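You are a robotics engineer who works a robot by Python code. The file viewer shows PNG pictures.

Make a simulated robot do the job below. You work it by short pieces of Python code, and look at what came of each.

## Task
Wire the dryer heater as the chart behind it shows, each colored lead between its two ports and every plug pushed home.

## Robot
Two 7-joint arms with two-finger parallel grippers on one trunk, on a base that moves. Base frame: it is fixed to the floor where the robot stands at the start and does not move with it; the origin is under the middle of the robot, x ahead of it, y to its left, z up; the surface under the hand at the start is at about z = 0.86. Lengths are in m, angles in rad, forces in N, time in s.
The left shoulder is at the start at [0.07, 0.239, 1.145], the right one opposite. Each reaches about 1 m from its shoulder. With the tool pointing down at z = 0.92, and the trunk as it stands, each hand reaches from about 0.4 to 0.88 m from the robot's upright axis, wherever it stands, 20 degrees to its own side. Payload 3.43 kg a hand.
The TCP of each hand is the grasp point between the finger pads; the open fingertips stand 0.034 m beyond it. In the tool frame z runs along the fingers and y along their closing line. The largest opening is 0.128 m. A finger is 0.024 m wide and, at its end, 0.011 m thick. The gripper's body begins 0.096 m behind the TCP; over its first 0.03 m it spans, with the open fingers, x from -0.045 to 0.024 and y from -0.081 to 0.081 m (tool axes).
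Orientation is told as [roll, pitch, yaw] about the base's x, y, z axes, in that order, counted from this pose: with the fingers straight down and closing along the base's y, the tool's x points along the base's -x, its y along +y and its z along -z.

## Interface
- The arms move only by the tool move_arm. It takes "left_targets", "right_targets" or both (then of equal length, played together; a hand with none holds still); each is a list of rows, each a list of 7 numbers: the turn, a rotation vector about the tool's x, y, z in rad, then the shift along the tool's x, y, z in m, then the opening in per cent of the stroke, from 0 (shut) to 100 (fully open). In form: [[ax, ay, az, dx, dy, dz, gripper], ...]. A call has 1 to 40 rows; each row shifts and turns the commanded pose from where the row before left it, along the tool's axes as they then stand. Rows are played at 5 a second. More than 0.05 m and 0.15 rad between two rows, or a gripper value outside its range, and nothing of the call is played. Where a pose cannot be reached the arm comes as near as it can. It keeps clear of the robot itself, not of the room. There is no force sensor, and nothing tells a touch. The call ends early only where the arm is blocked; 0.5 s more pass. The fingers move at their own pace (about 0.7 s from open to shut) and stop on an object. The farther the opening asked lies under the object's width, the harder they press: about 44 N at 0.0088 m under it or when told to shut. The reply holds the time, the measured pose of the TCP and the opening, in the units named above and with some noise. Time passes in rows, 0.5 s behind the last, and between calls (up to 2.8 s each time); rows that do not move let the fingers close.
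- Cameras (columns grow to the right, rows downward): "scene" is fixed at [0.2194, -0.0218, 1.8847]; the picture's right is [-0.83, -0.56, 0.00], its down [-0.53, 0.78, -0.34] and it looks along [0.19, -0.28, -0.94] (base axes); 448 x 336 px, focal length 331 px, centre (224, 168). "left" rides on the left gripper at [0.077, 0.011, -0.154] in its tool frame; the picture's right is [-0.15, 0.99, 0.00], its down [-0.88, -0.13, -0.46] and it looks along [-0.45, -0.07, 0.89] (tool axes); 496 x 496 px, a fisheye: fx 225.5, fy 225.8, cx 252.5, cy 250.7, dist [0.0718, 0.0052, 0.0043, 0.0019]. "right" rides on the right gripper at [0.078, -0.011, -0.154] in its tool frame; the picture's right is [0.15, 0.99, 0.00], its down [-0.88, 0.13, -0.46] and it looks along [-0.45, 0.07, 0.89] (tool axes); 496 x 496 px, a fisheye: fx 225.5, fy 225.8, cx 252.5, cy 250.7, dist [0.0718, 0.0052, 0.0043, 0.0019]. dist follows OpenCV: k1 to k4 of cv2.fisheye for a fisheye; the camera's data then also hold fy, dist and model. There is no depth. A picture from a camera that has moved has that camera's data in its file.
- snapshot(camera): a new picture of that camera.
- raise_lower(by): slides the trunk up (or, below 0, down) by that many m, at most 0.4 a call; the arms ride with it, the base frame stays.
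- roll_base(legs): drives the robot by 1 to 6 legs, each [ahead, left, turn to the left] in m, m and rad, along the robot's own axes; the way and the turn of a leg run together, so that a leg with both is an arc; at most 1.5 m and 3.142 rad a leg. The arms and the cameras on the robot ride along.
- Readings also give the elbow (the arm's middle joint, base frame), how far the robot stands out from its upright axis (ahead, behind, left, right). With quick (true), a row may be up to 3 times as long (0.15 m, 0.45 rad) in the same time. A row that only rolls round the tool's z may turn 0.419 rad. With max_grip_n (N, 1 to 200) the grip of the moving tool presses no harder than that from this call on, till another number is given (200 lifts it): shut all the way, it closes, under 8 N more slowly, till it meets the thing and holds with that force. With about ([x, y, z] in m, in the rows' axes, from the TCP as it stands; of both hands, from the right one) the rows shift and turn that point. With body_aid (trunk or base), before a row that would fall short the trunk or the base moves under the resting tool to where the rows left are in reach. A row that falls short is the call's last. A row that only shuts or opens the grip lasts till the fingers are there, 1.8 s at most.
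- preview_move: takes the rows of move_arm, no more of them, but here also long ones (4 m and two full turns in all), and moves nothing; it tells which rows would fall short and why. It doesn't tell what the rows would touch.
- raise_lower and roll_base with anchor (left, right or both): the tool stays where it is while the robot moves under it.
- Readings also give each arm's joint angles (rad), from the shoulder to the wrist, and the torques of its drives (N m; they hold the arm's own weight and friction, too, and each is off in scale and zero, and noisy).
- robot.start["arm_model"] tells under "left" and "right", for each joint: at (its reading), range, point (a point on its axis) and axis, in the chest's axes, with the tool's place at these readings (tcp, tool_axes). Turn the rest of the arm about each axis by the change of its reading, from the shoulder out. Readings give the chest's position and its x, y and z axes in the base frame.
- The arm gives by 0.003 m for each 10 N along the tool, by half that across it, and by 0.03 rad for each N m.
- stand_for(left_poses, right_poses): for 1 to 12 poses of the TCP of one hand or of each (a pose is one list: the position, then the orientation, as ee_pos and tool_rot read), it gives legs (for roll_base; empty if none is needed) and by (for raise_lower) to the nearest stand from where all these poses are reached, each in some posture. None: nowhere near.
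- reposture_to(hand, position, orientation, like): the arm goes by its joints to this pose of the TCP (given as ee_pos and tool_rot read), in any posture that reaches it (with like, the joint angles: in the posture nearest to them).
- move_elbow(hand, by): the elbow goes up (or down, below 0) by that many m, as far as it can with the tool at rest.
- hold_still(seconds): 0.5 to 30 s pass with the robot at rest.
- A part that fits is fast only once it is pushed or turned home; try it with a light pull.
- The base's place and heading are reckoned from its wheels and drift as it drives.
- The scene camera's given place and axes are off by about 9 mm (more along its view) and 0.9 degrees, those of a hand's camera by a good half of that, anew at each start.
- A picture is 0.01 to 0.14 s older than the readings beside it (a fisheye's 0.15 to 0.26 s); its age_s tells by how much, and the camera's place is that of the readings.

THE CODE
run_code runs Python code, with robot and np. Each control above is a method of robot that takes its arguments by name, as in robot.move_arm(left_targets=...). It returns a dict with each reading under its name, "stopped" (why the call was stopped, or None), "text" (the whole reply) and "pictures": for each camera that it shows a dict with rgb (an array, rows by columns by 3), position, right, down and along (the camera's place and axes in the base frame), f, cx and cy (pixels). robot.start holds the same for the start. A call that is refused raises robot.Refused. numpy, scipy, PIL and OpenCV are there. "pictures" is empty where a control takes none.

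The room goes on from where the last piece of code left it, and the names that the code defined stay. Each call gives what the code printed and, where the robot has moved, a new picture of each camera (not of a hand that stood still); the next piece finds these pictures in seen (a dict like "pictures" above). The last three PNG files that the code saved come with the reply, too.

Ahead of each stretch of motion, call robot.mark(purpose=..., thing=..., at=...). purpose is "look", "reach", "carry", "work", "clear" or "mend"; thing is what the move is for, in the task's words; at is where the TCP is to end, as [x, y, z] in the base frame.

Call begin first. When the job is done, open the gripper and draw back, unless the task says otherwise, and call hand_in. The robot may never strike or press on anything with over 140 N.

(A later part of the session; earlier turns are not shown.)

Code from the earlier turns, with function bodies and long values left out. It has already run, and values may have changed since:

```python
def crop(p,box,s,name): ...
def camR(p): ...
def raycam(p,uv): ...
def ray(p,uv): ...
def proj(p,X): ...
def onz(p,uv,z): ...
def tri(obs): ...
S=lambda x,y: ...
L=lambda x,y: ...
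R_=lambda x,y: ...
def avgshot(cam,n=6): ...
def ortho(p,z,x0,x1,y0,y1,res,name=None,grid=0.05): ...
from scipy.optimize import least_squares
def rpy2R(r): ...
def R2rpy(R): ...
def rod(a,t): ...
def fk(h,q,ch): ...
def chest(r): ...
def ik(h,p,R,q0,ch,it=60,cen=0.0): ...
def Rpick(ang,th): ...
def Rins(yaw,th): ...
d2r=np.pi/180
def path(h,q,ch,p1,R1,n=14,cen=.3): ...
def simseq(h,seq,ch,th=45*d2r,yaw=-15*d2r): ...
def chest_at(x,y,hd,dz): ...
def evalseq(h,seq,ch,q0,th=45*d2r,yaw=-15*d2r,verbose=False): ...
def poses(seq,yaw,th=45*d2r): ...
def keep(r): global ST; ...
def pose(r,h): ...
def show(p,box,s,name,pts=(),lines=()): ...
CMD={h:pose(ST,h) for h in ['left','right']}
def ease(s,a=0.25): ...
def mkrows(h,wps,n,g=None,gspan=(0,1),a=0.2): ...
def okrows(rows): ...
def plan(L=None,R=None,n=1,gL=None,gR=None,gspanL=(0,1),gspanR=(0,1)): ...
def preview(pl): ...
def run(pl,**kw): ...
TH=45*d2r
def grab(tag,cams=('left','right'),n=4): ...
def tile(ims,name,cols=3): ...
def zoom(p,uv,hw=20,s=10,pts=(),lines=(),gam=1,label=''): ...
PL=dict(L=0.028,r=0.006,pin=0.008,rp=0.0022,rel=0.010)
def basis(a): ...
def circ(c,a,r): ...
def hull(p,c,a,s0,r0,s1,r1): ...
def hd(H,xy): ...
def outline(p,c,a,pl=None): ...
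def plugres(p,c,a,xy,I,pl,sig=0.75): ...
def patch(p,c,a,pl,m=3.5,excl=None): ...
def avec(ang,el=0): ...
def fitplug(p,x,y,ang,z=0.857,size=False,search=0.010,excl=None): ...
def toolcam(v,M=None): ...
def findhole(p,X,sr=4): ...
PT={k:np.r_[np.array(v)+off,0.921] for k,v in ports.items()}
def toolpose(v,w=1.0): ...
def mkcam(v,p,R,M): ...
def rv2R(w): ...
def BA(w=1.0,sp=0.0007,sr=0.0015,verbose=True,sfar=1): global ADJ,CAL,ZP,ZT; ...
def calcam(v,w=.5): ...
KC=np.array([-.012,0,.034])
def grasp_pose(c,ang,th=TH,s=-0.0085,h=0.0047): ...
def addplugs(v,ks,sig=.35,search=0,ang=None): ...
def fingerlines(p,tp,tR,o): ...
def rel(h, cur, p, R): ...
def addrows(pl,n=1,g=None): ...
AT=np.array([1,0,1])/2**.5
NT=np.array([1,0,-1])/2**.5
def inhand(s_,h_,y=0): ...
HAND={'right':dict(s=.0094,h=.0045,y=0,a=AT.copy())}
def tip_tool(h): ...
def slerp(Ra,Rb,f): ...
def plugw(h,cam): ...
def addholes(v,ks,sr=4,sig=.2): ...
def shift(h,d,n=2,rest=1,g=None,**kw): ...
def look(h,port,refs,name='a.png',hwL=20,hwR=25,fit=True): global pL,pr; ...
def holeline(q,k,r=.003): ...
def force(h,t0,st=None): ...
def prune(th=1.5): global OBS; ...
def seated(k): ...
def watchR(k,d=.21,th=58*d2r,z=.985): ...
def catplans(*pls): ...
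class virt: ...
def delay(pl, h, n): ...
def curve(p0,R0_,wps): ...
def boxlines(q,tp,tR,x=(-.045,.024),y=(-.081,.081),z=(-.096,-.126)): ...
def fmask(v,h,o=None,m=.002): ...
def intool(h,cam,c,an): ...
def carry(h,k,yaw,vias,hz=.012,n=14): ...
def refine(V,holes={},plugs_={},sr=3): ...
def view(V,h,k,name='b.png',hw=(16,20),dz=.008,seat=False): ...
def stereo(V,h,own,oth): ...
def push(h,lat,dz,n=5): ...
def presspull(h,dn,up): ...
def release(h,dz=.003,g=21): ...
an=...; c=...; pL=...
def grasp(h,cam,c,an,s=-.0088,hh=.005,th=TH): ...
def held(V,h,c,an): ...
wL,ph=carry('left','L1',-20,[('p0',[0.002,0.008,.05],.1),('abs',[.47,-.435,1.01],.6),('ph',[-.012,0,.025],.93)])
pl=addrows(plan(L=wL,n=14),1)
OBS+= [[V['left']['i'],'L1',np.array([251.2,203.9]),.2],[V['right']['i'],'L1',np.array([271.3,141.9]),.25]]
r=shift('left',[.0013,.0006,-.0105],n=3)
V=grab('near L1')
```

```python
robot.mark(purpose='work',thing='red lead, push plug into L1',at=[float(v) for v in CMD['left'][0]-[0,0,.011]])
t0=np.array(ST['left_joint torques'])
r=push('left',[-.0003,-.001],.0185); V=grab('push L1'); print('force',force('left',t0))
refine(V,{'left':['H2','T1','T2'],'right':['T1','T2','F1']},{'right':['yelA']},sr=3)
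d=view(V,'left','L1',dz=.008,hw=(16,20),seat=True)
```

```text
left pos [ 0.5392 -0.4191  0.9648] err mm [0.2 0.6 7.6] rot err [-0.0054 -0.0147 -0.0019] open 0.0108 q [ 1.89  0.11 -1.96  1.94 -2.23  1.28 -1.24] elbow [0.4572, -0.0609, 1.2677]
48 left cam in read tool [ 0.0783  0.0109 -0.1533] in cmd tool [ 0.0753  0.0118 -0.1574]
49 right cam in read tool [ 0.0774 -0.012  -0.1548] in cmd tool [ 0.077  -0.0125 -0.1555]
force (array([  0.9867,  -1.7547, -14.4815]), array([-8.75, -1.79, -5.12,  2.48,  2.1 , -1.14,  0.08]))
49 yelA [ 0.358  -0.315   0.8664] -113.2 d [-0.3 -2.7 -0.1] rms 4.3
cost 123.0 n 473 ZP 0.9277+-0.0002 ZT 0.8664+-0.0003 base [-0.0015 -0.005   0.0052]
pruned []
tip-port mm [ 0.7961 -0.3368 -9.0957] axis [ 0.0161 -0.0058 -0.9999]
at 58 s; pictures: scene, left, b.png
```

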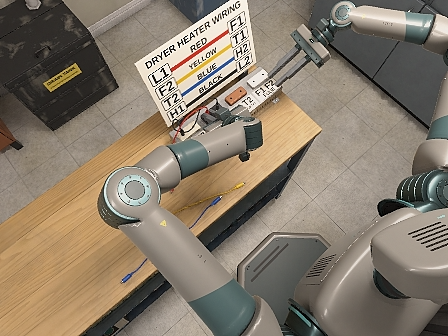

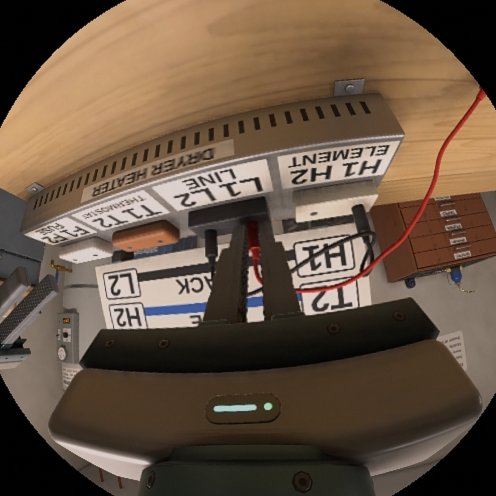

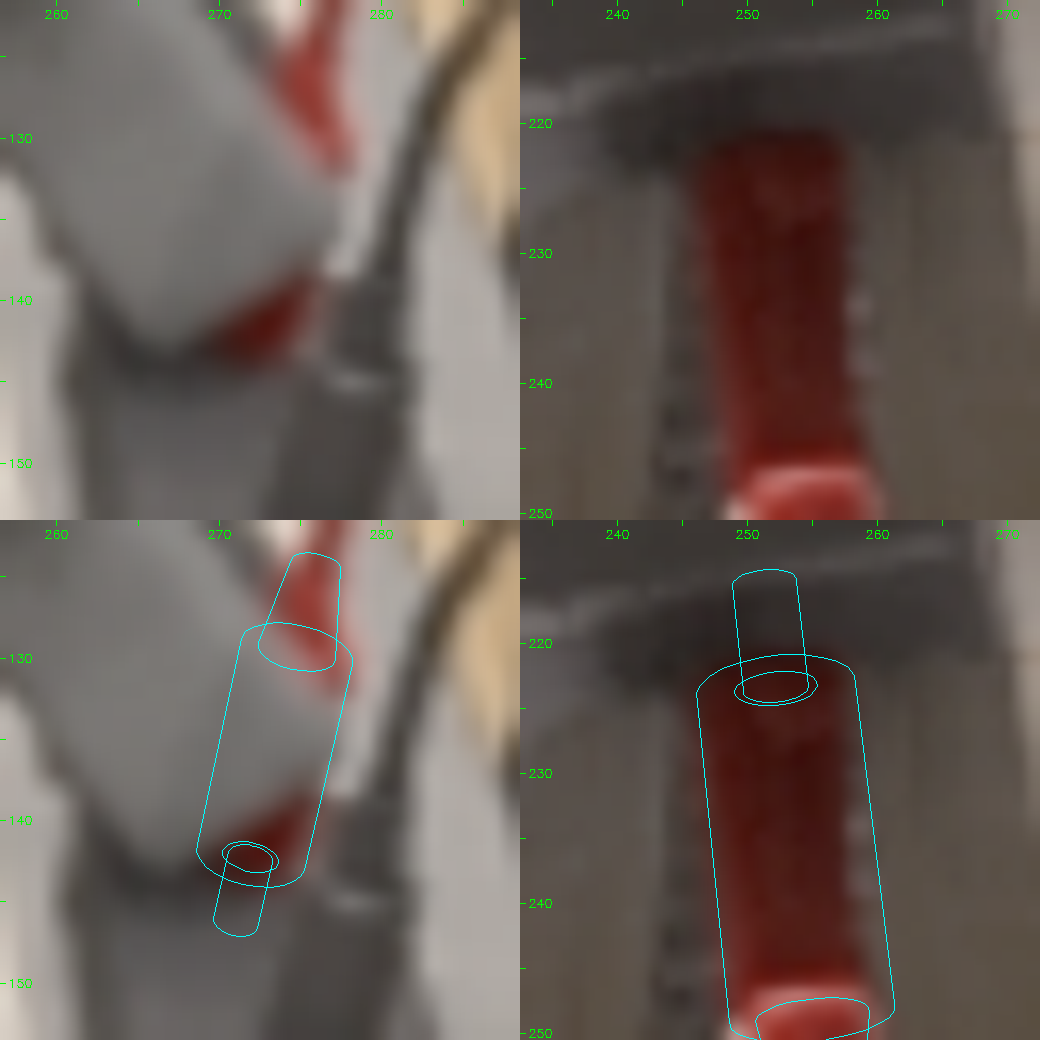

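```python
r=presspull('left',0,.011); V=grab('pull L1'); print('force',force('left',t0))
refine(V,{'left':['H2','T1','T2'],'right':['T1','T2','F1']},{'right':['yelA']},sr=2)
d=view(V,'left','L1',dz=.008,hw=(16,20),seat=True)
pr=calcam(V['right']); show(pr,(170,20,330,180),6,'a.png',pts=[proj(pr,PT['redB'])])
```

```text
left pos [ 0.5395 -0.4212  0.9653] err mm [ 0.5 -1.5 -2.9] rot err [ 0.0038  0.0022 -0.0001] open 0.0108 q [ 1.9   0.11 -1.96  1.94 -2.2   1.28 -1.25] elbow [0.4556, -0.0594, 1.2674]
50 left cam in read tool [ 0.0787  0.0129 -0.1535] in cmd tool [ 0.0796  0.0115 -0.1511]
51 right cam in read tool [ 0.0767 -0.0128 -0.155 ] in cmd tool [ 0.0758 -0.0115 -0.155 ]
force (array([-1.5269, -1.5536,  3.9702]), array([ 2.36, -0.4 ,  2.21,  0.04, -0.68, -0.39,  0.03]))
51 yelA [ 0.3593 -0.3143  0.8664] -113.0 d [ 1.1 -2.  -0.1] rms 4.9
cost 125.7 n 487 ZP 0.9277+-0.0002 ZT 0.8664+-0.0003 base [-0.0015 -0.005   0.0052]
pruned []
tip-port mm [ 0.9063 -0.4973 -9.1151] axis [-0.003   0.0027 -1.    ]
at 59 s; pictures: scene, b.png, a.png
```

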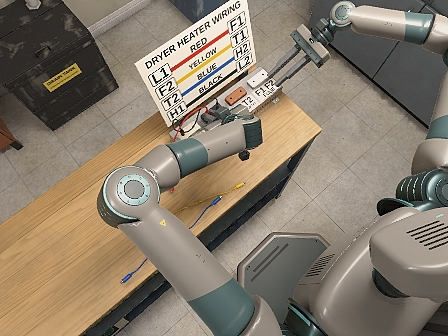

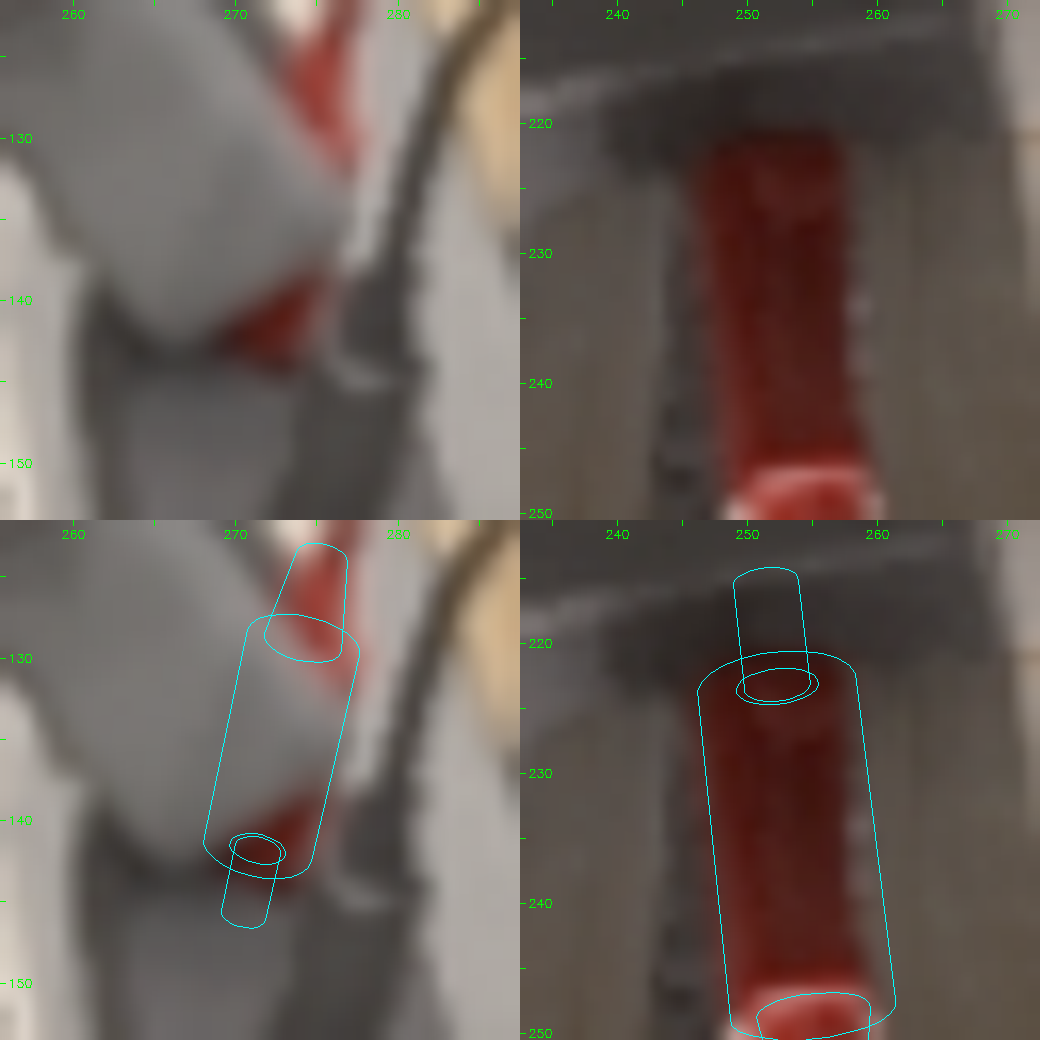

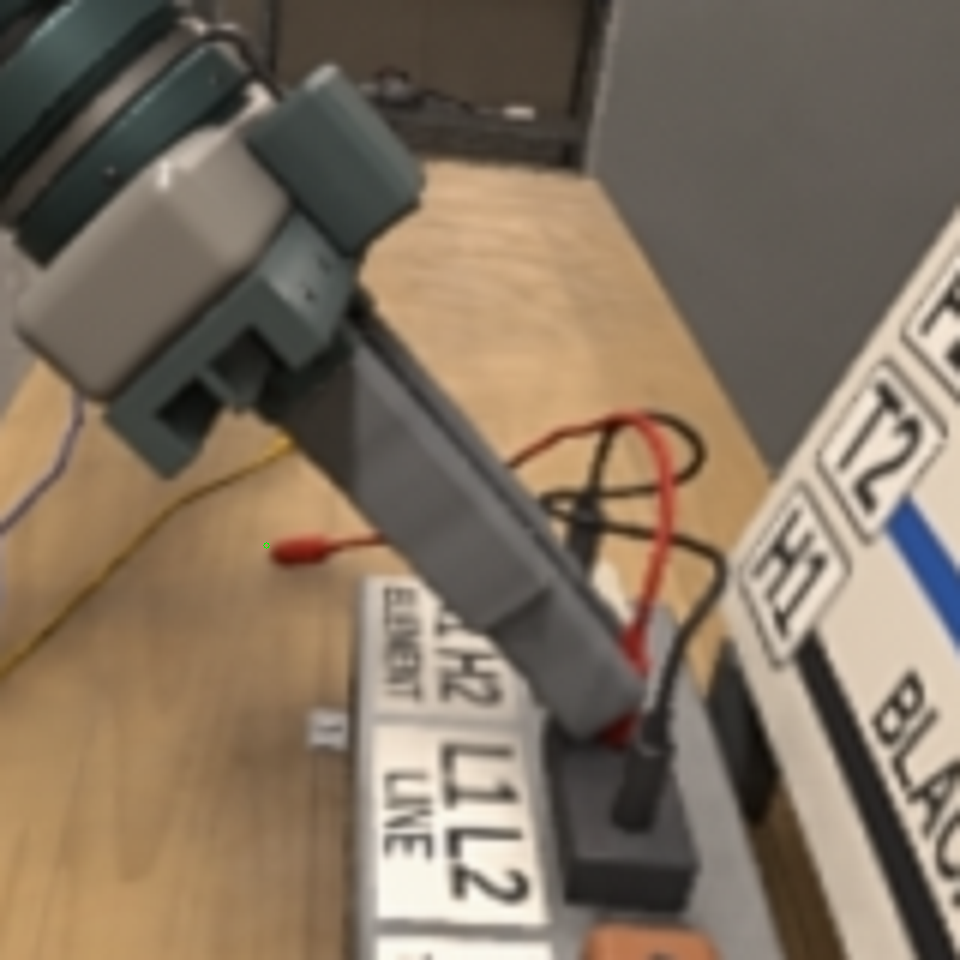

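```python
a_=onz(pr,(215,112),ZT); b_=onz(pr,(225,110.8),ZT); m=(a_+b_)/2; print(a_,b_)
for a0 in (130,150,170):
    c,an,_,rms=fitplug(pr,m[0],m[1],a0*d2r,z=ZT,search=.004); print(c,an/d2r,rms)
tile([zoom(pr,proj(pr,c),20,15,lines=outline(pr,c,avec(an)))],'b.png',1)
sc=avgshot('scene',3)[0]; show(sc,(150,90,270,220),8,'a.png')
ch=chest(ST)
for h in ('left','right'):
    for ang in (135,150,165):
        for th in (45,30):
            pg,Rg=grasp_pose(c,ang*d2r,th*d2r)
            q,w,mm,mj=path(h,np.array(ST[h+'_joint angles']),ch,pg,Rg,n=14,cen=.5); P=fk(h,q,ch)[2]
            print(h,ang,th,'err %.3f margin %.2f'%(w,mm),q.round(2),'elbow',P[3].round(2),'wrist',P[5].round(2))
```

```text
[ 0.5189 -0.1782  0.8664] [ 0.546  -0.1747  0.8664]
[ 0.53   -0.1774  0.8664] 192.72314965907054 3.6526875969120414
[ 0.5302 -0.1762  0.8664] 190.58374899217247 3.6471827095368545
[ 0.5302 -0.1762  0.8664] 190.5773023288755 3.6471827236679464
left 135 45 err 0.000 margin 0.02 [ 1.66  0.14 -2.03  1.06 -1.06  1.99 -2.87] elbow [ 0.48 -0.05  1.17] wrist [ 0.67 -0.31  1.06]
left 135 30 err 0.000 margin 0.21 [ 1.68  0.32 -1.88  1.37 -1.19  1.8  -2.71] elbow [0.48 0.03 1.18] wrist [ 0.62 -0.27  1.1 ]
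left 150 45 err 0.000 margin 0.02 [ 1.62  0.2  -1.98  0.99 -0.97  1.99 -2.69] elbow [ 0.48 -0.03  1.15] wrist [ 0.7  -0.27  1.06]
left 150 30 err 0.000 margin 0.23 [ 1.66  0.36 -1.86  1.33 -1.12  1.78 -2.52] elbow [0.48 0.04 1.17] wrist [ 0.65 -0.24  1.1 ]
left 165 45 err 0.000 margin 0.05 [ 1.59  0.28 -1.89  0.99 -0.91  1.96 -2.48] elbow [0.48 0.01 1.14] wrist [ 0.71 -0.23  1.06]
left 165 30 err 0.000 margin 0.28 [ 1.64  0.42 -1.82  1.33 -1.07  1.73 -2.31] elbow [0.48 0.07 1.16] wrist [ 0.66 -0.21  1.1 ]
right 135 45 err 0.000 margin 0.34 [ 1.46 -0.06 -1.59  0.8  -0.87  1.6  -1.73] elbow [ 0.38 -0.49  1.09] wrist [ 0.67 -0.31  1.06]
right 135 30 err 0.000 margin 0.37 [ 1.53 -0.03 -1.62  1.04 -1.05  1.48 -1.54] elbow [ 0.38 -0.5   1.12] wrist [ 0.62 -0.27  1.1 ]
right 150 45 err 0.001 margin 0.02 [ 1.46 -0.38 -1.64  0.17 -0.94  1.96 -2.18] elbow [ 0.37 -0.35  1.1 ] wrist [ 0.69 -0.27  1.06]
right 150 30 err 0.000 margin 0.26 [ 1.55 -0.14 -1.67  0.84 -1.02  1.63 -1.85] elbow [ 0.38 -0.45  1.13] wrist [ 0.65 -0.24  1.1 ]
right 165 45 err 0.081 margin 0.02 [ 1.51 -0.25 -1.73  0.45 -0.88  1.89 -2.24] elbow [ 0.38 -0.41  1.11] wrist [ 0.69 -0.28  1.08]
right 165 30 err 0.000 margin 0.13 [ 1.55 -0.28 -1.71  0.62 -1.05  1.78 -2.17] elbow [ 0.38 -0.4   1.13] wrist [ 0.66 -0.21  1.1 ]
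at 59 s; pictures: b.png, a.png
```

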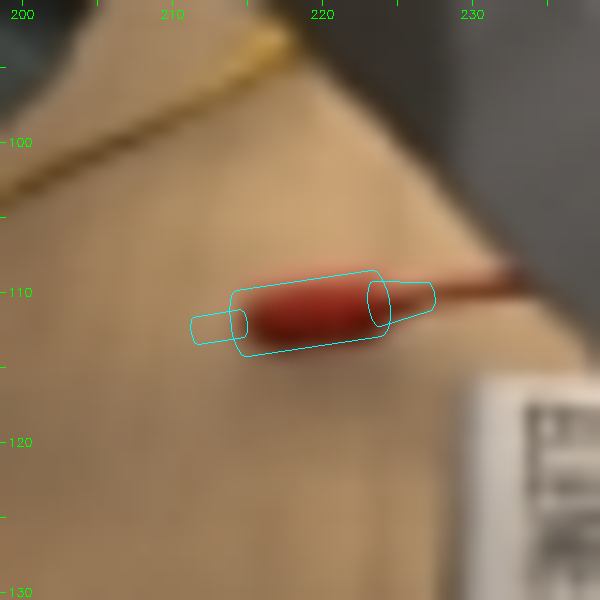

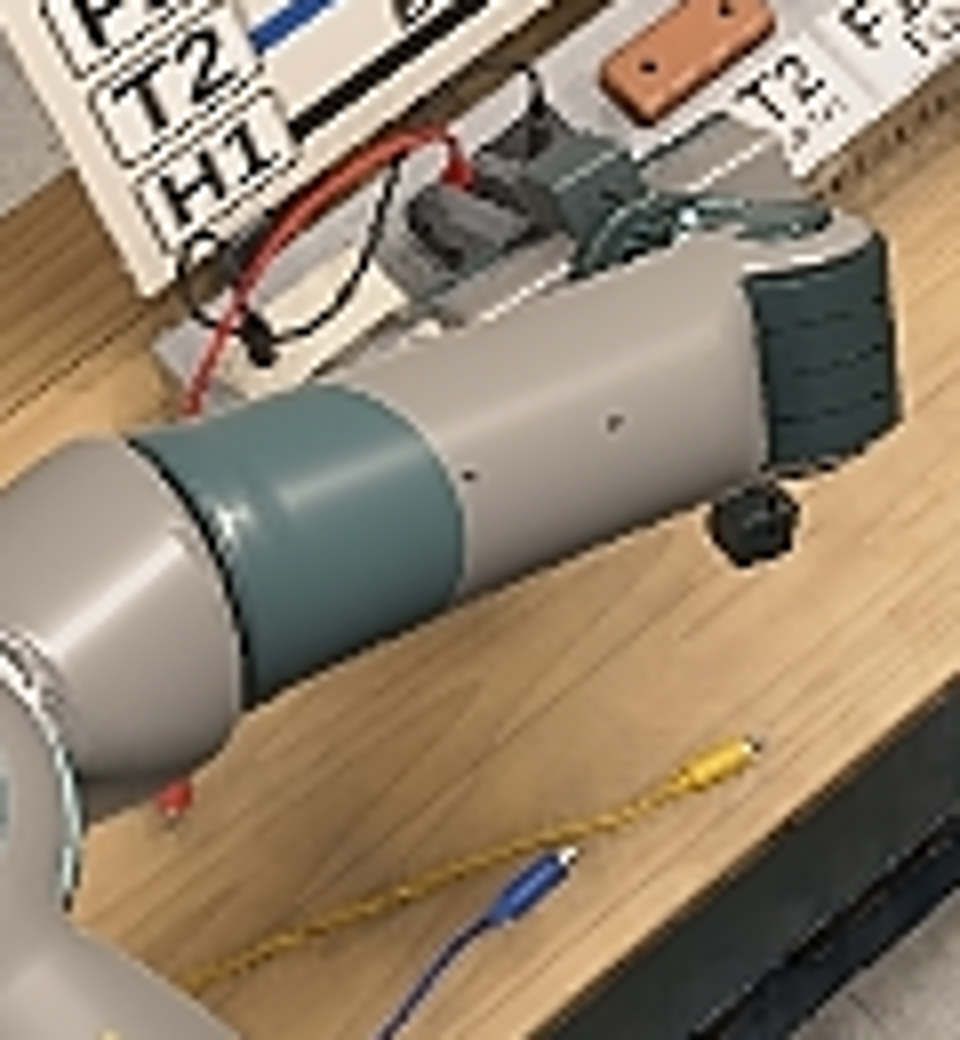

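```python
pg,Rg=grasp_pose(np.array([.53,-.178,ZT]),175*d2r,38*d2r)
with virt() as vv:
    a=vv.add(release('left',.003)); p0,Ra=CMD['left']
    b=vv.add(plan(L=[(p0-.045*Ra[:,2],slerp(Ra,Rg,.05)),(np.array([.49,-.29,1.02]),slerp(Ra,Rg,.55)),(pg+[0,0,.075],Rg)],n=12))
pl=addrows(catplans(a,b),1); r=preview(pl)
for P_,R__ in list(zip(b['left'][1],b['left'][2]))[::2]: print(P_,'z',R__[:,2],'wrist',P_-.24*R__[:,2])
if 'every row' in r['text']:
    robot.mark(purpose='reach',thing='red lead, second plug',at=[float(v) for v in pg])
    r=run(pl); V=grab('over redB')
    pL,pr=calcam(V['left']),calcam(V['right'])
    tile([zoom(pL,proj(pL,c),50,6),zoom(pr,proj(pr,c)+[20,0],50,6)],'b.png',2)
```

```text
17 rows: every row is in reach
[ 0.539  -0.4197  0.9652] z [ 0.6645 -0.2418 -0.7071] wrist [ 0.3795 -0.3617  1.1349]
[ 0.5166 -0.4134  0.9889] z [ 0.636  -0.2311 -0.7362] wrist [ 0.364  -0.3579  1.1656]
[ 0.4976 -0.3742  1.0108] z [ 0.4475 -0.1679 -0.8784] wrist [ 0.3902 -0.3339  1.2216]
[ 0.4915 -0.329   1.0181] z [ 0.2035 -0.0993 -0.974 ] wrist [ 0.4427 -0.3052  1.2519]
[ 0.4903 -0.2835  1.0198] z [-0.0594 -0.0375 -0.9975] wrist [ 0.5046 -0.2745  1.2592]
[ 0.5064 -0.2379  1.0069] z [-0.3189  0.0125 -0.9477] wrist [ 0.5829 -0.2409  1.2344]
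[ 0.5366 -0.1956  0.9821] z [-0.5389  0.0452 -0.8411] wrist [ 0.6659 -0.2064  1.184 ]
[ 0.5499 -0.1797  0.9708] z [-0.6133  0.0537 -0.788 ] wrist [ 0.6971 -0.1926  1.16  ]
left pos [ 0.5512 -0.1792  0.972 ] err mm [1.3 0.5 1.2] rot err [ 0.001   0.0027 -0.0044] open 0.0266 q [ 1.71  0.42 -1.8   1.2  -0.87  1.88 -2.22] elbow [0.4731, 0.0654, 1.192]
52 left cam in read tool [ 0.0772  0.0111 -0.1522] in cmd tool [ 0.0765  0.0115 -0.1541]
53 right cam in read tool [ 0.0775 -0.0126 -0.1544] in cmd tool [ 0.0767 -0.0114 -0.155 ]
at 63 s; pictures: scene, left, b.png
```

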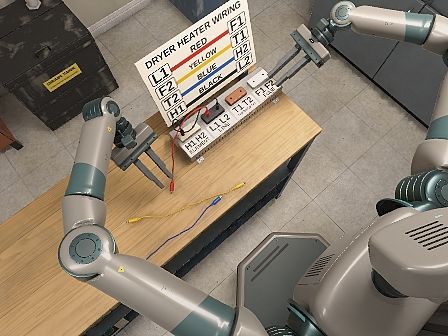

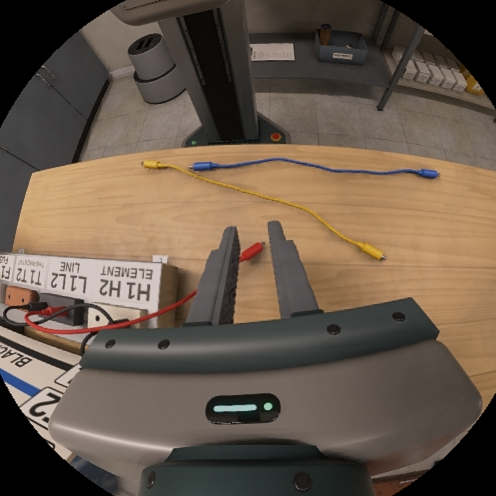

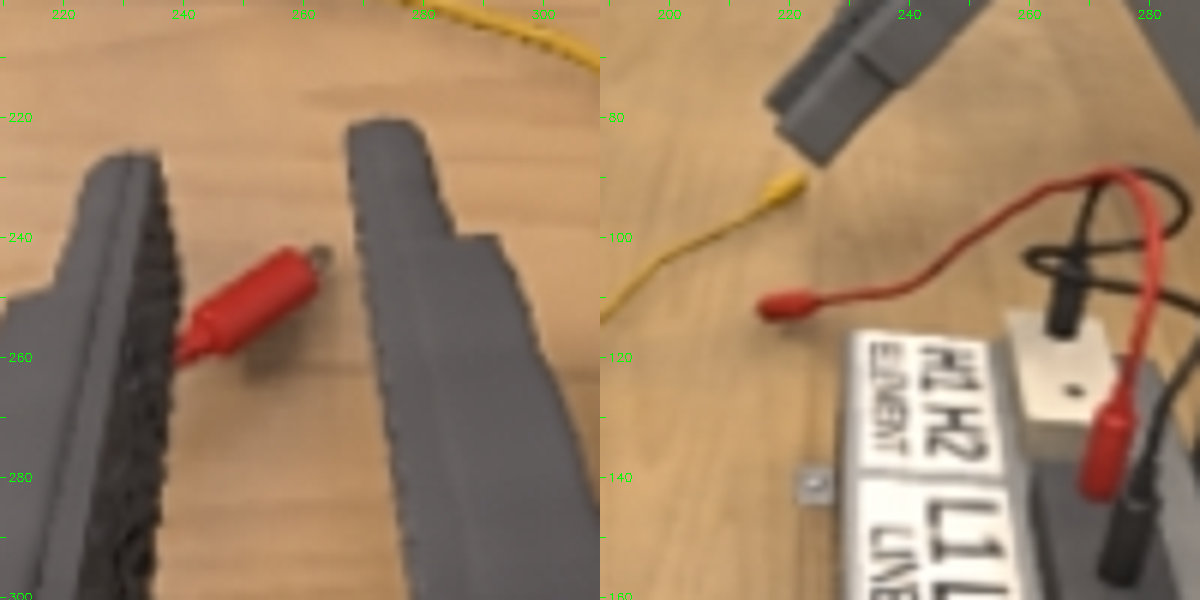

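```python
refine(V,{'right':['T1','T2','F1','H2']},{'right':['yelA','yelB'],'left':['yelA','yelB','bluA','bluB']},sr=2)
pL,pr=calcam(V['left']),calcam(V['right'])
def fit3d(cams,c,ang,el,excls=None,ontable=False):
    v=np.r_[c*1000,ang/d2r/3,el/d2r/3]; excls=excls or [None]*len(cams)
    def un(w): return w[:3]/1000,avec(w[3]*3*d2r,w[4]*3*d2r)
    for it in range(3):
        D=[patch(p,*un(v),PL,excl=e) for p,e in zip(cams,excls)]
        def f(w):
            c,a=un(w+v); r=[plugres(p,c,a,xy,I,PL) for p,(xy,I) in zip(cams,D)]
            if ontable: r.append([(lowest(c,a)-(ZT-PL['r']))*1e3*200])
            return np.concatenate(r)
        jac=lambda w:np.stack([(f(w+e*.1)-f(w-e*.1))/.2 for e in np.eye(5)],1)
        s=least_squares(f,np.zeros(5),jac,max_nfev=15); v=v+s.x
    return v[:3]/1000,v[3]*3*d2r,v[4]*3*d2r
def lowest(c,a):
    ce=np.sqrt(1-a[2]**2); return min((c+a*PL['L']/2)[2]-PL['r']*ce,(c+a*(PL['L']/2+PL['pin']))[2]-PL['rp']*ce*.7,(c-a*PL['L']/2)[2]-PL['r']*ce)
X,e=tri([(pL,(253,250.5)),(pr,(219.3,111.3))]); print(X,e)
for ot in (False,True):
    c,an,el=fit3d([pL,pr],X,113*d2r,-20*d2r,[fmask(V['left'],'left',m=0.001),None],ot); print(c,an/d2r,el/d2r,'lowest',lowest(c,avec(an,el)),ZT-PL['r'])
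tile([zoom(q,proj(q,c),w,300/w,lines=outline(q,c,avec(an,el))) for q,w in ((pL,25),(pr,15))],'b.png',2)
```

```text
53 yelA [ 0.3603 -0.3141  0.8664] -112.5 d [ 2.  -1.7 -0.1] rms 5.1
53 yelB [ 0.5603 -0.041   0.8664] 52.4 d [-1.3 -5.  -0. ] rms 6.2
52 yelA [ 0.357  -0.3126  0.8664] -113.6 d [-1.3 -0.3 -0.1] rms 5.7
52 yelB [ 0.5609 -0.0345  0.8664] 49.6 d [-0.7  1.5 -0. ] rms 4.5
52 bluA [ 0.3885 -0.2312  0.8664] -104.1 d [-0.8  0.  -0. ] rms 6.8
52 bluB [0.468  0.1039 0.8664] 76.2 d [-0.5  0.3  0. ] rms 6.0
cost 130.8 n 507 ZP 0.9277+-0.0002 ZT 0.8664+-0.0003 base [-0.0015 -0.0051  0.0053]
pruned []
[ 0.5288 -0.1841  0.8709] [0.0002 0.0002]
[ 0.5294 -0.1856  0.8707] 118.01027036535875 -26.442440367579692 lowest 0.8598868564118956 0.8606150524519361
[ 0.5295 -0.1856  0.8713] 117.83978056367889 -25.859768093319563 lowest 0.8606055698188618 0.8606150524519361
at 63 s; pictures: b.png
```

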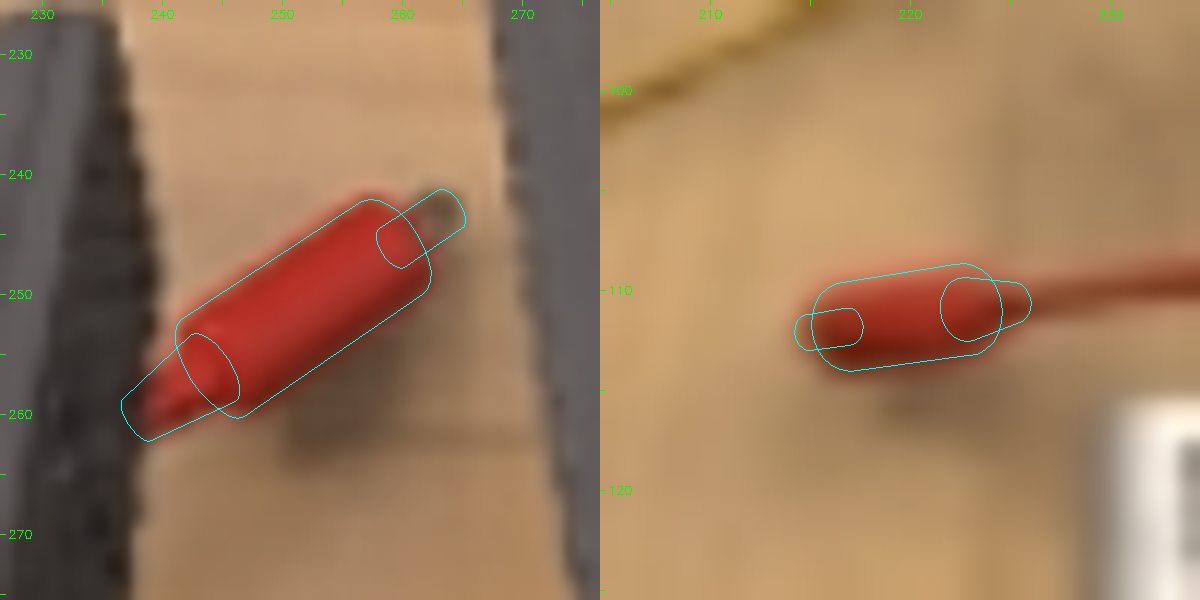

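```python
def grasp_pose3(c,ang,el,s=-.009,h=.006):
    R=Rpick(ang,TH+el); return c-R@inhand(-s,h),R
cB,anB,elB=c,an,el
pg,Rg=grasp_pose3(c,an,el)
pl=addrows(plan(L=[rel('left',pL,pg+[0,0,.024],Rg)],n=6),1); r=preview(pl)
if 'every row' in r['text']:
    r=run(pl); V=grab('pre redB')
    refine(V,{'right':['T1','T2','F1','H2']},{'right':['yelA'],'left':['yelB','bluB']},sr=2)
    pL,pr=calcam(V['left']),calcam(V['right'])
    c,an,el=fit3d([pL,pr],c,an,el,[fmask(V['left'],'left',m=0.001),None],True); print(c,an/d2r,el/d2r)
    tile([zoom(q,proj(q,c),w,300/w,lines=outline(q,c,avec(an,el))) for q,w in ((pL,25),(pr,20))],'b.png',2)
```

```text
10 rows: every row is in reach
left pos [ 0.5334 -0.1957  0.9297] err mm [ 0.6 -0.6  0.1] rot err [ 0.002   0.0044 -0.0012] open 0.0266 q [ 1.72  0.4  -1.78  1.61 -1.33  1.73 -2.84] elbow [0.4745, 0.0611, 1.2026]
54 left cam in read tool [ 0.0792  0.0102 -0.154 ] in cmd tool [ 0.0778  0.0109 -0.1546]
55 right cam in read tool [ 0.0775 -0.0125 -0.1544] in cmd tool [ 0.0767 -0.0113 -0.1548]
55 yelA [ 0.36   -0.3135  0.8664] -113.3 d [ 1.7 -1.1 -0.2] rms 5.1
54 yelB [ 0.5621 -0.0357  0.8664] 49.4 d [ 0.6 -0.  -0. ] rms 3.9
54 bluB [0.4711 0.1024 0.8664] 75.7 d [ 2.6 -1.3  0.1] rms 6.9
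cost 136.5 n 521 ZP 0.9277+-0.0002 ZT 0.8664+-0.0003 base [-0.0014 -0.005   0.0052]
pruned []
[ 0.5277 -0.1862  0.8712] 116.77994797334664 -25.650101839137506
at 65 s; pictures: scene, left, b.png
```

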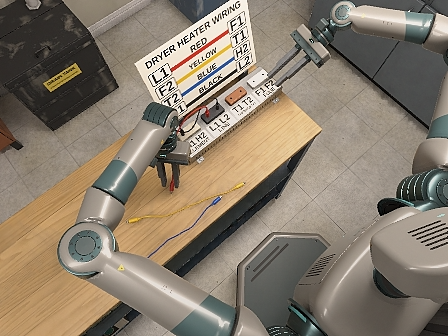

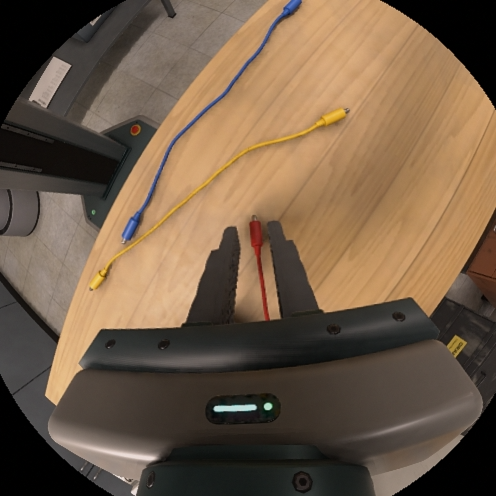

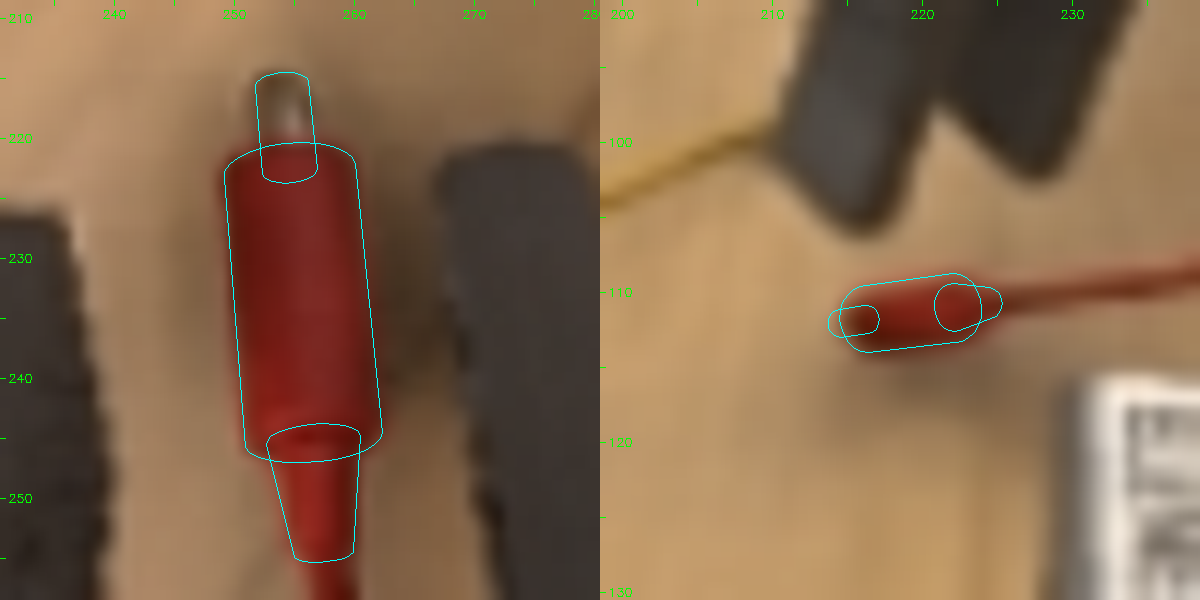

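```python
pg,Rg=grasp_pose3(c,an,el,s=-.0088,h=.006); pc,Rc=rel('left',pL,pg,Rg)
pl=plan(L=[(pc,Rc)],n=4); pl=addrows(addrows(addrows(pl,1),1,{'left':0}),1)
r=run(pl); V=grab('grasp redB')
refine(V,{'right':['T1','T2','F1','H2']},{'left':['yelB','yelA','bluA']},sr=2)
pL,pr=calcam(V['left']),calcam(V['right'])
c2,an2,el2=fit3d([pL],c,an,el,[fmask(V['left'],'left',m=0.0005)],True); print(c2,an2/d2r,el2/d2r)
ct=pL['tR'].T@(c2-pL['tp']); print('s h y',(ct-KC)@AT,(ct-KC)@NT,ct[1],pL['tR'].T@avec(an2,el2))
tile([zoom(q,proj(q,c2),w,300/w,gam=.7,lines=outline(q,c2,avec(an2,el2))) for q,w in ((pL,25),(pr,20))],'b.png',2)
```

```text
left pos [ 0.5342 -0.1934  0.9038] err mm [ 1.   1.2 -0.4] rot err [0.0045 0.0056 0.0026] open 0.0107 q [ 1.69  0.4  -1.8   1.61 -1.37  1.71 -2.84] elbow [0.4745, 0.0592, 1.1859]
56 left cam in read tool [ 0.0775  0.0097 -0.1537] in cmd tool [ 0.077   0.0116 -0.1536]
57 right cam in read tool [ 0.0775 -0.0126 -0.1544] in cmd tool [ 0.0767 -0.0114 -0.1549]
56 yelB [ 0.5617 -0.0351  0.8664] 50.0 d [ 0.2  0.6 -0.1] rms 4.0
56 yelA [ 0.3584 -0.3118  0.8664] -114.4 d [ 0.   0.6 -0.2] rms 6.5
56 bluA [ 0.39   -0.2309  0.8664] -103.9 d [ 0.6  0.4 -0. ] rms 6.8
cost 137.8 n 535 ZP 0.9277+-0.0002 ZT 0.8664+-0.0003 base [-0.0014 -0.005   0.0052]
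pruned []
[ 0.5286 -0.1849  0.8733] 118.6407648690576 -32.70312694602101
s h y 0.007521573425685131 0.009286524231934342 -0.00011213776616380676 [ 0.6131 -0.0259  0.7896]
at 67 s; pictures: scene, left, b.png
```

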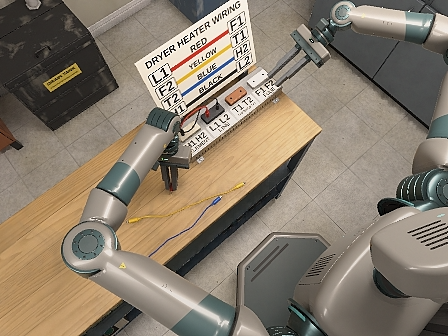

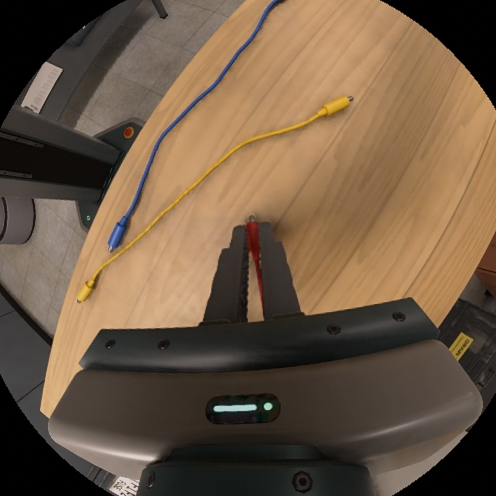

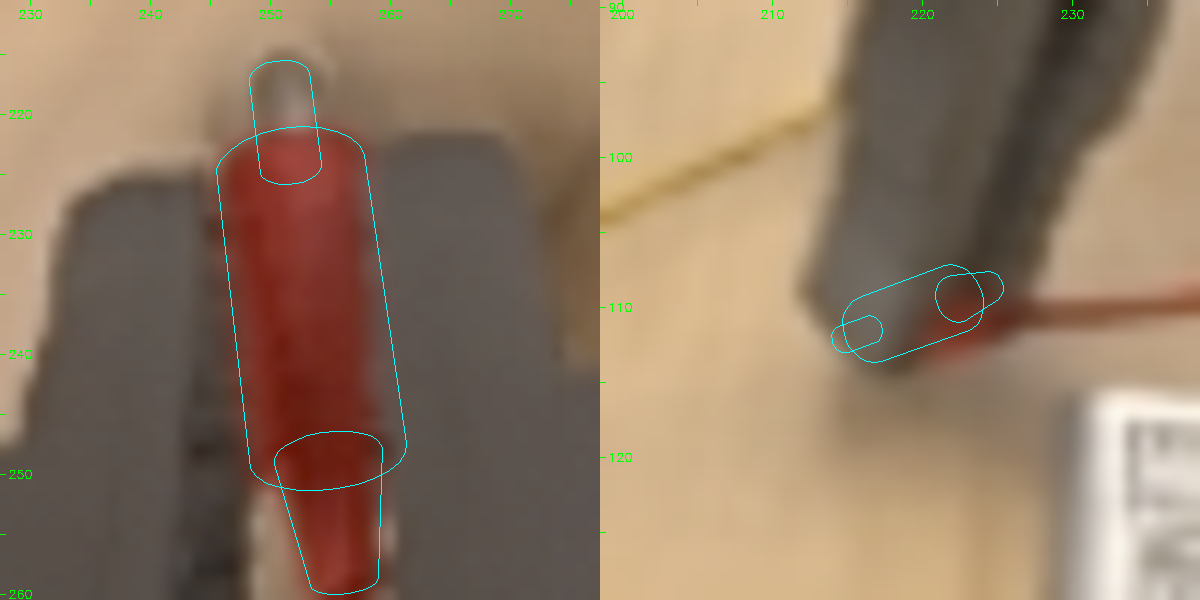

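```python
HAND['left']=dict(s=.0093,h=.006,y=0.,a=AT.copy())
wL,ph=carry('left','F1',-28,[('p0',[-0.005,-0.025,.08],.12),('abs',[.505,-.40,1.14],.55),('ph',[0.002,.035,.075],.92)],hz=.014)
pw,Rw=watchR('F1',d=.20,z=.98)
pl=addrows(plan(L=wL,R=[(pw,Rw)],n=18),1); r=preview(pl)
for k in range(0,len(pl['left'][1]),2): print(pl['left'][1][k],pl['right'][1][k],np.linalg.norm(pl['left'][1][k]+.025*pl['left'][2][k][:,2]-PT['L1']-[0,0,.035]).round(3))
if 'every row' in r['text']:
    robot.mark(purpose='carry',thing='red lead, second plug to port F1',at=[float(v) for v in ph-[0,0,.022]])
    r=run(pl); V=grab('hover F1')
    refine(V,{'left':['T1','T2','F1','F2'],'right':['T2','F1','F2']},{},sr=3)
    d=view(V,'left','F1',dz=.018,hw=(24,26))
```

```text
19 rows: every row is in reach
[ 0.5332 -0.1946  0.9042] [ 0.443 -0.658  0.985] 0.257
[ 0.5319 -0.1997  0.9282] [ 0.4416 -0.6635  0.9848] 0.245
[ 0.5272 -0.225   0.9944] [ 0.4374 -0.6799  0.9842] 0.212
[ 0.5197 -0.2753  1.0638] [ 0.4323 -0.6998  0.9835] 0.178
[ 0.5114 -0.3395  1.1194] [ 0.4271 -0.7197  0.9828] 0.166
[ 0.5036 -0.4155  1.139 ] [ 0.422  -0.7395  0.9822] 0.162
[ 0.498  -0.4931  1.1159] [ 0.4169 -0.7594  0.9815] 0.159
[ 0.4934 -0.5648  1.0724] [ 0.4117 -0.7793  0.9808] 0.179
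[ 0.4912 -0.6028  1.0115] [ 0.4075 -0.7957  0.9802] 0.194
[ 0.4908 -0.6101  0.9876] [ 0.4061 -0.8012  0.98  ] 0.199
left pos [ 0.4911 -0.6111  0.9869] err mm [ 0.3 -1.  -0.7] rot err [-0.0001  0.0028  0.0003] open 0.0106 q [ 1.84 -0.26 -1.83  1.49 -2.1   1.24 -1.48] elbow [0.4058, -0.211, 1.2459]
right pos [ 0.4063 -0.8003  0.9791] err mm [ 0.2  0.9 -0.9] rot err [0.0003 0.0016 0.    ] open 0.0279 q [ 1.72  1.31 -1.88  1.33 -0.46  1.32 -1.6 ] elbow [0.0096, -0.8878, 1.1554]
58 left cam in read tool [ 0.0779  0.0109 -0.1546] in cmd tool [ 0.0775  0.0102 -0.1538]
59 right cam in read tool [ 0.0774 -0.0114 -0.1563] in cmd tool [ 0.0771 -0.0113 -0.1551]
cost 740.4 n 549 ZP 0.9277+-0.0002 ZT 0.8664+-0.0003 base [-0.0014 -0.005   0.0052]
pruned [(58, 'F2'), (59, 'F1'), (59, 'F2')]
cost 149.7 n 543 ZP 0.9277+-0.0002 ZT 0.8664+-0.0003 base [-0.0015 -0.005   0.0053]
tip-port mm [-0.2694 -0.355  14.8111] axis [-0.0026  0.     -1.    ]
at 71 s; pictures: scene, right, left, b.png
```

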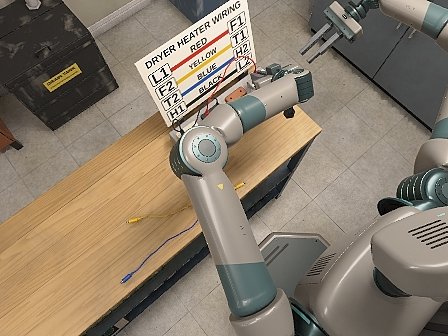

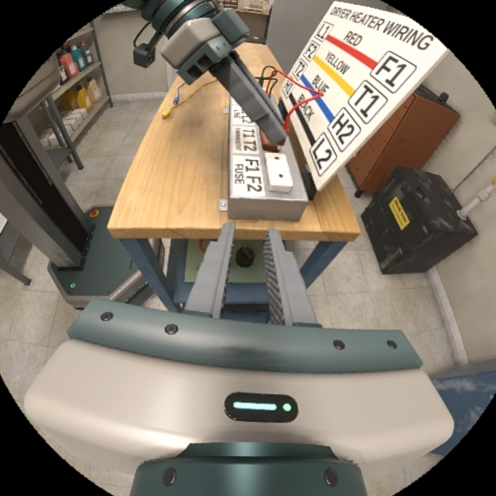

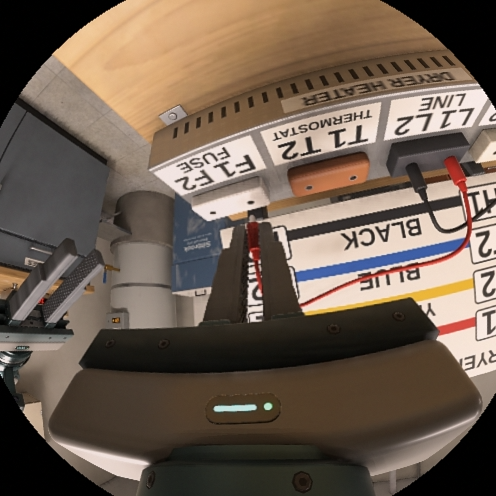

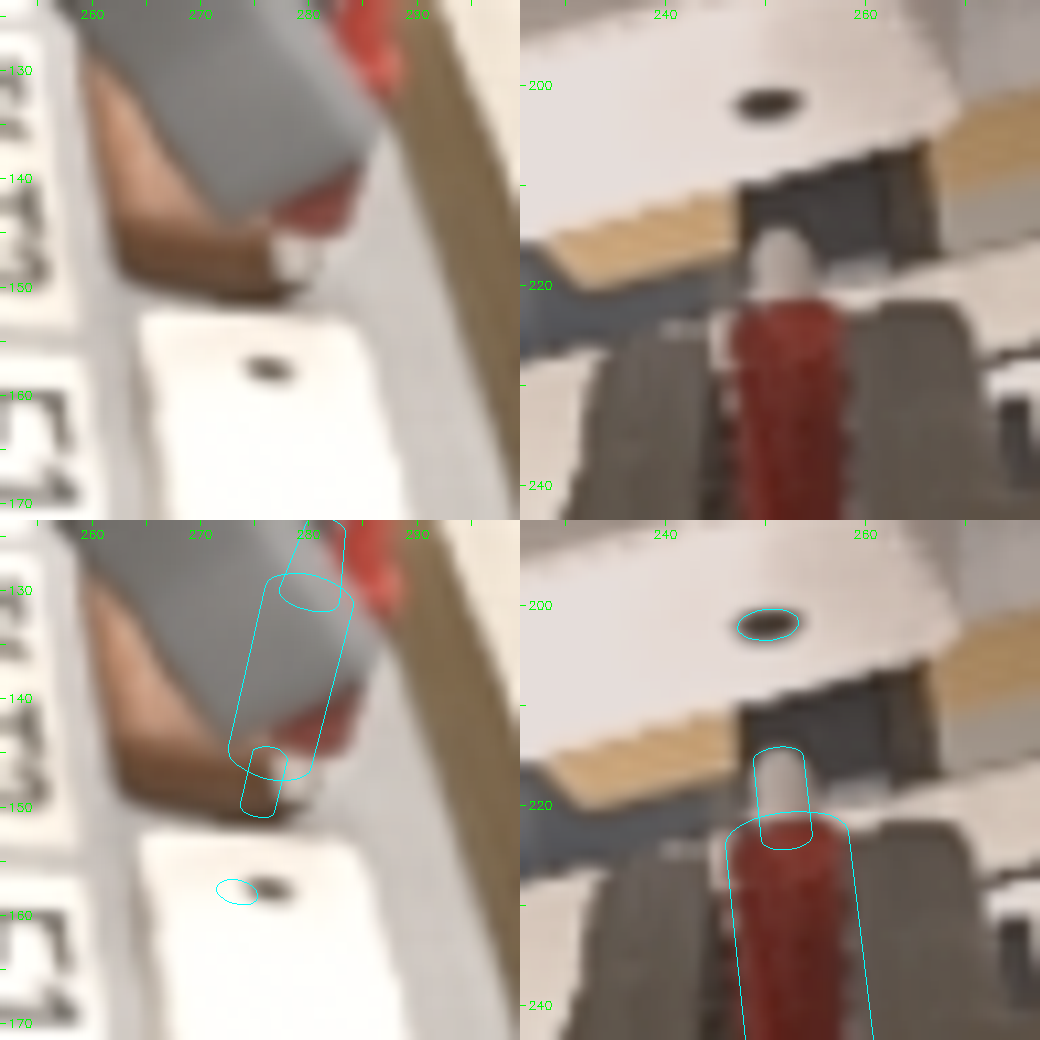

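```python
OBS=[o for o in OBS if (o[0],o[1])!=(59,'T2')]; ADJ.pop(59)
ims=refine(V,{'left':['F2'],'right':['F1','F2']},{},sr=2); tile(ims,'a.png',4)
X,ih=stereo(V,'left',(251.3,215.4),(278.4,149.0)); print((X-PT['F1'])*1e3)
d=view(V,'left','F1',dz=.018,hw=(24,26))
```

```text
cost 617.6 n 547 ZP 0.9277+-0.0002 ZT 0.8664+-0.0003 base [-0.0015 -0.005   0.0052]
pruned [(58, 'F2'), (59, 'F1')]
cost 139.4 n 543 ZP 0.9277+-0.0002 ZT 0.8664+-0.0003 base [-0.0015 -0.005   0.0053]
tip [ 0.5136 -0.6224  0.9433] [0.4926 0.4926] s 9.0 h 6.5 y 0.2
[-0.6093  0.0977 15.6212]
tip-port mm [-0.3207 -0.3326 14.8399] axis [-0.0025  0.     -1.    ]
at 71 s; pictures: a.png, b.png
```

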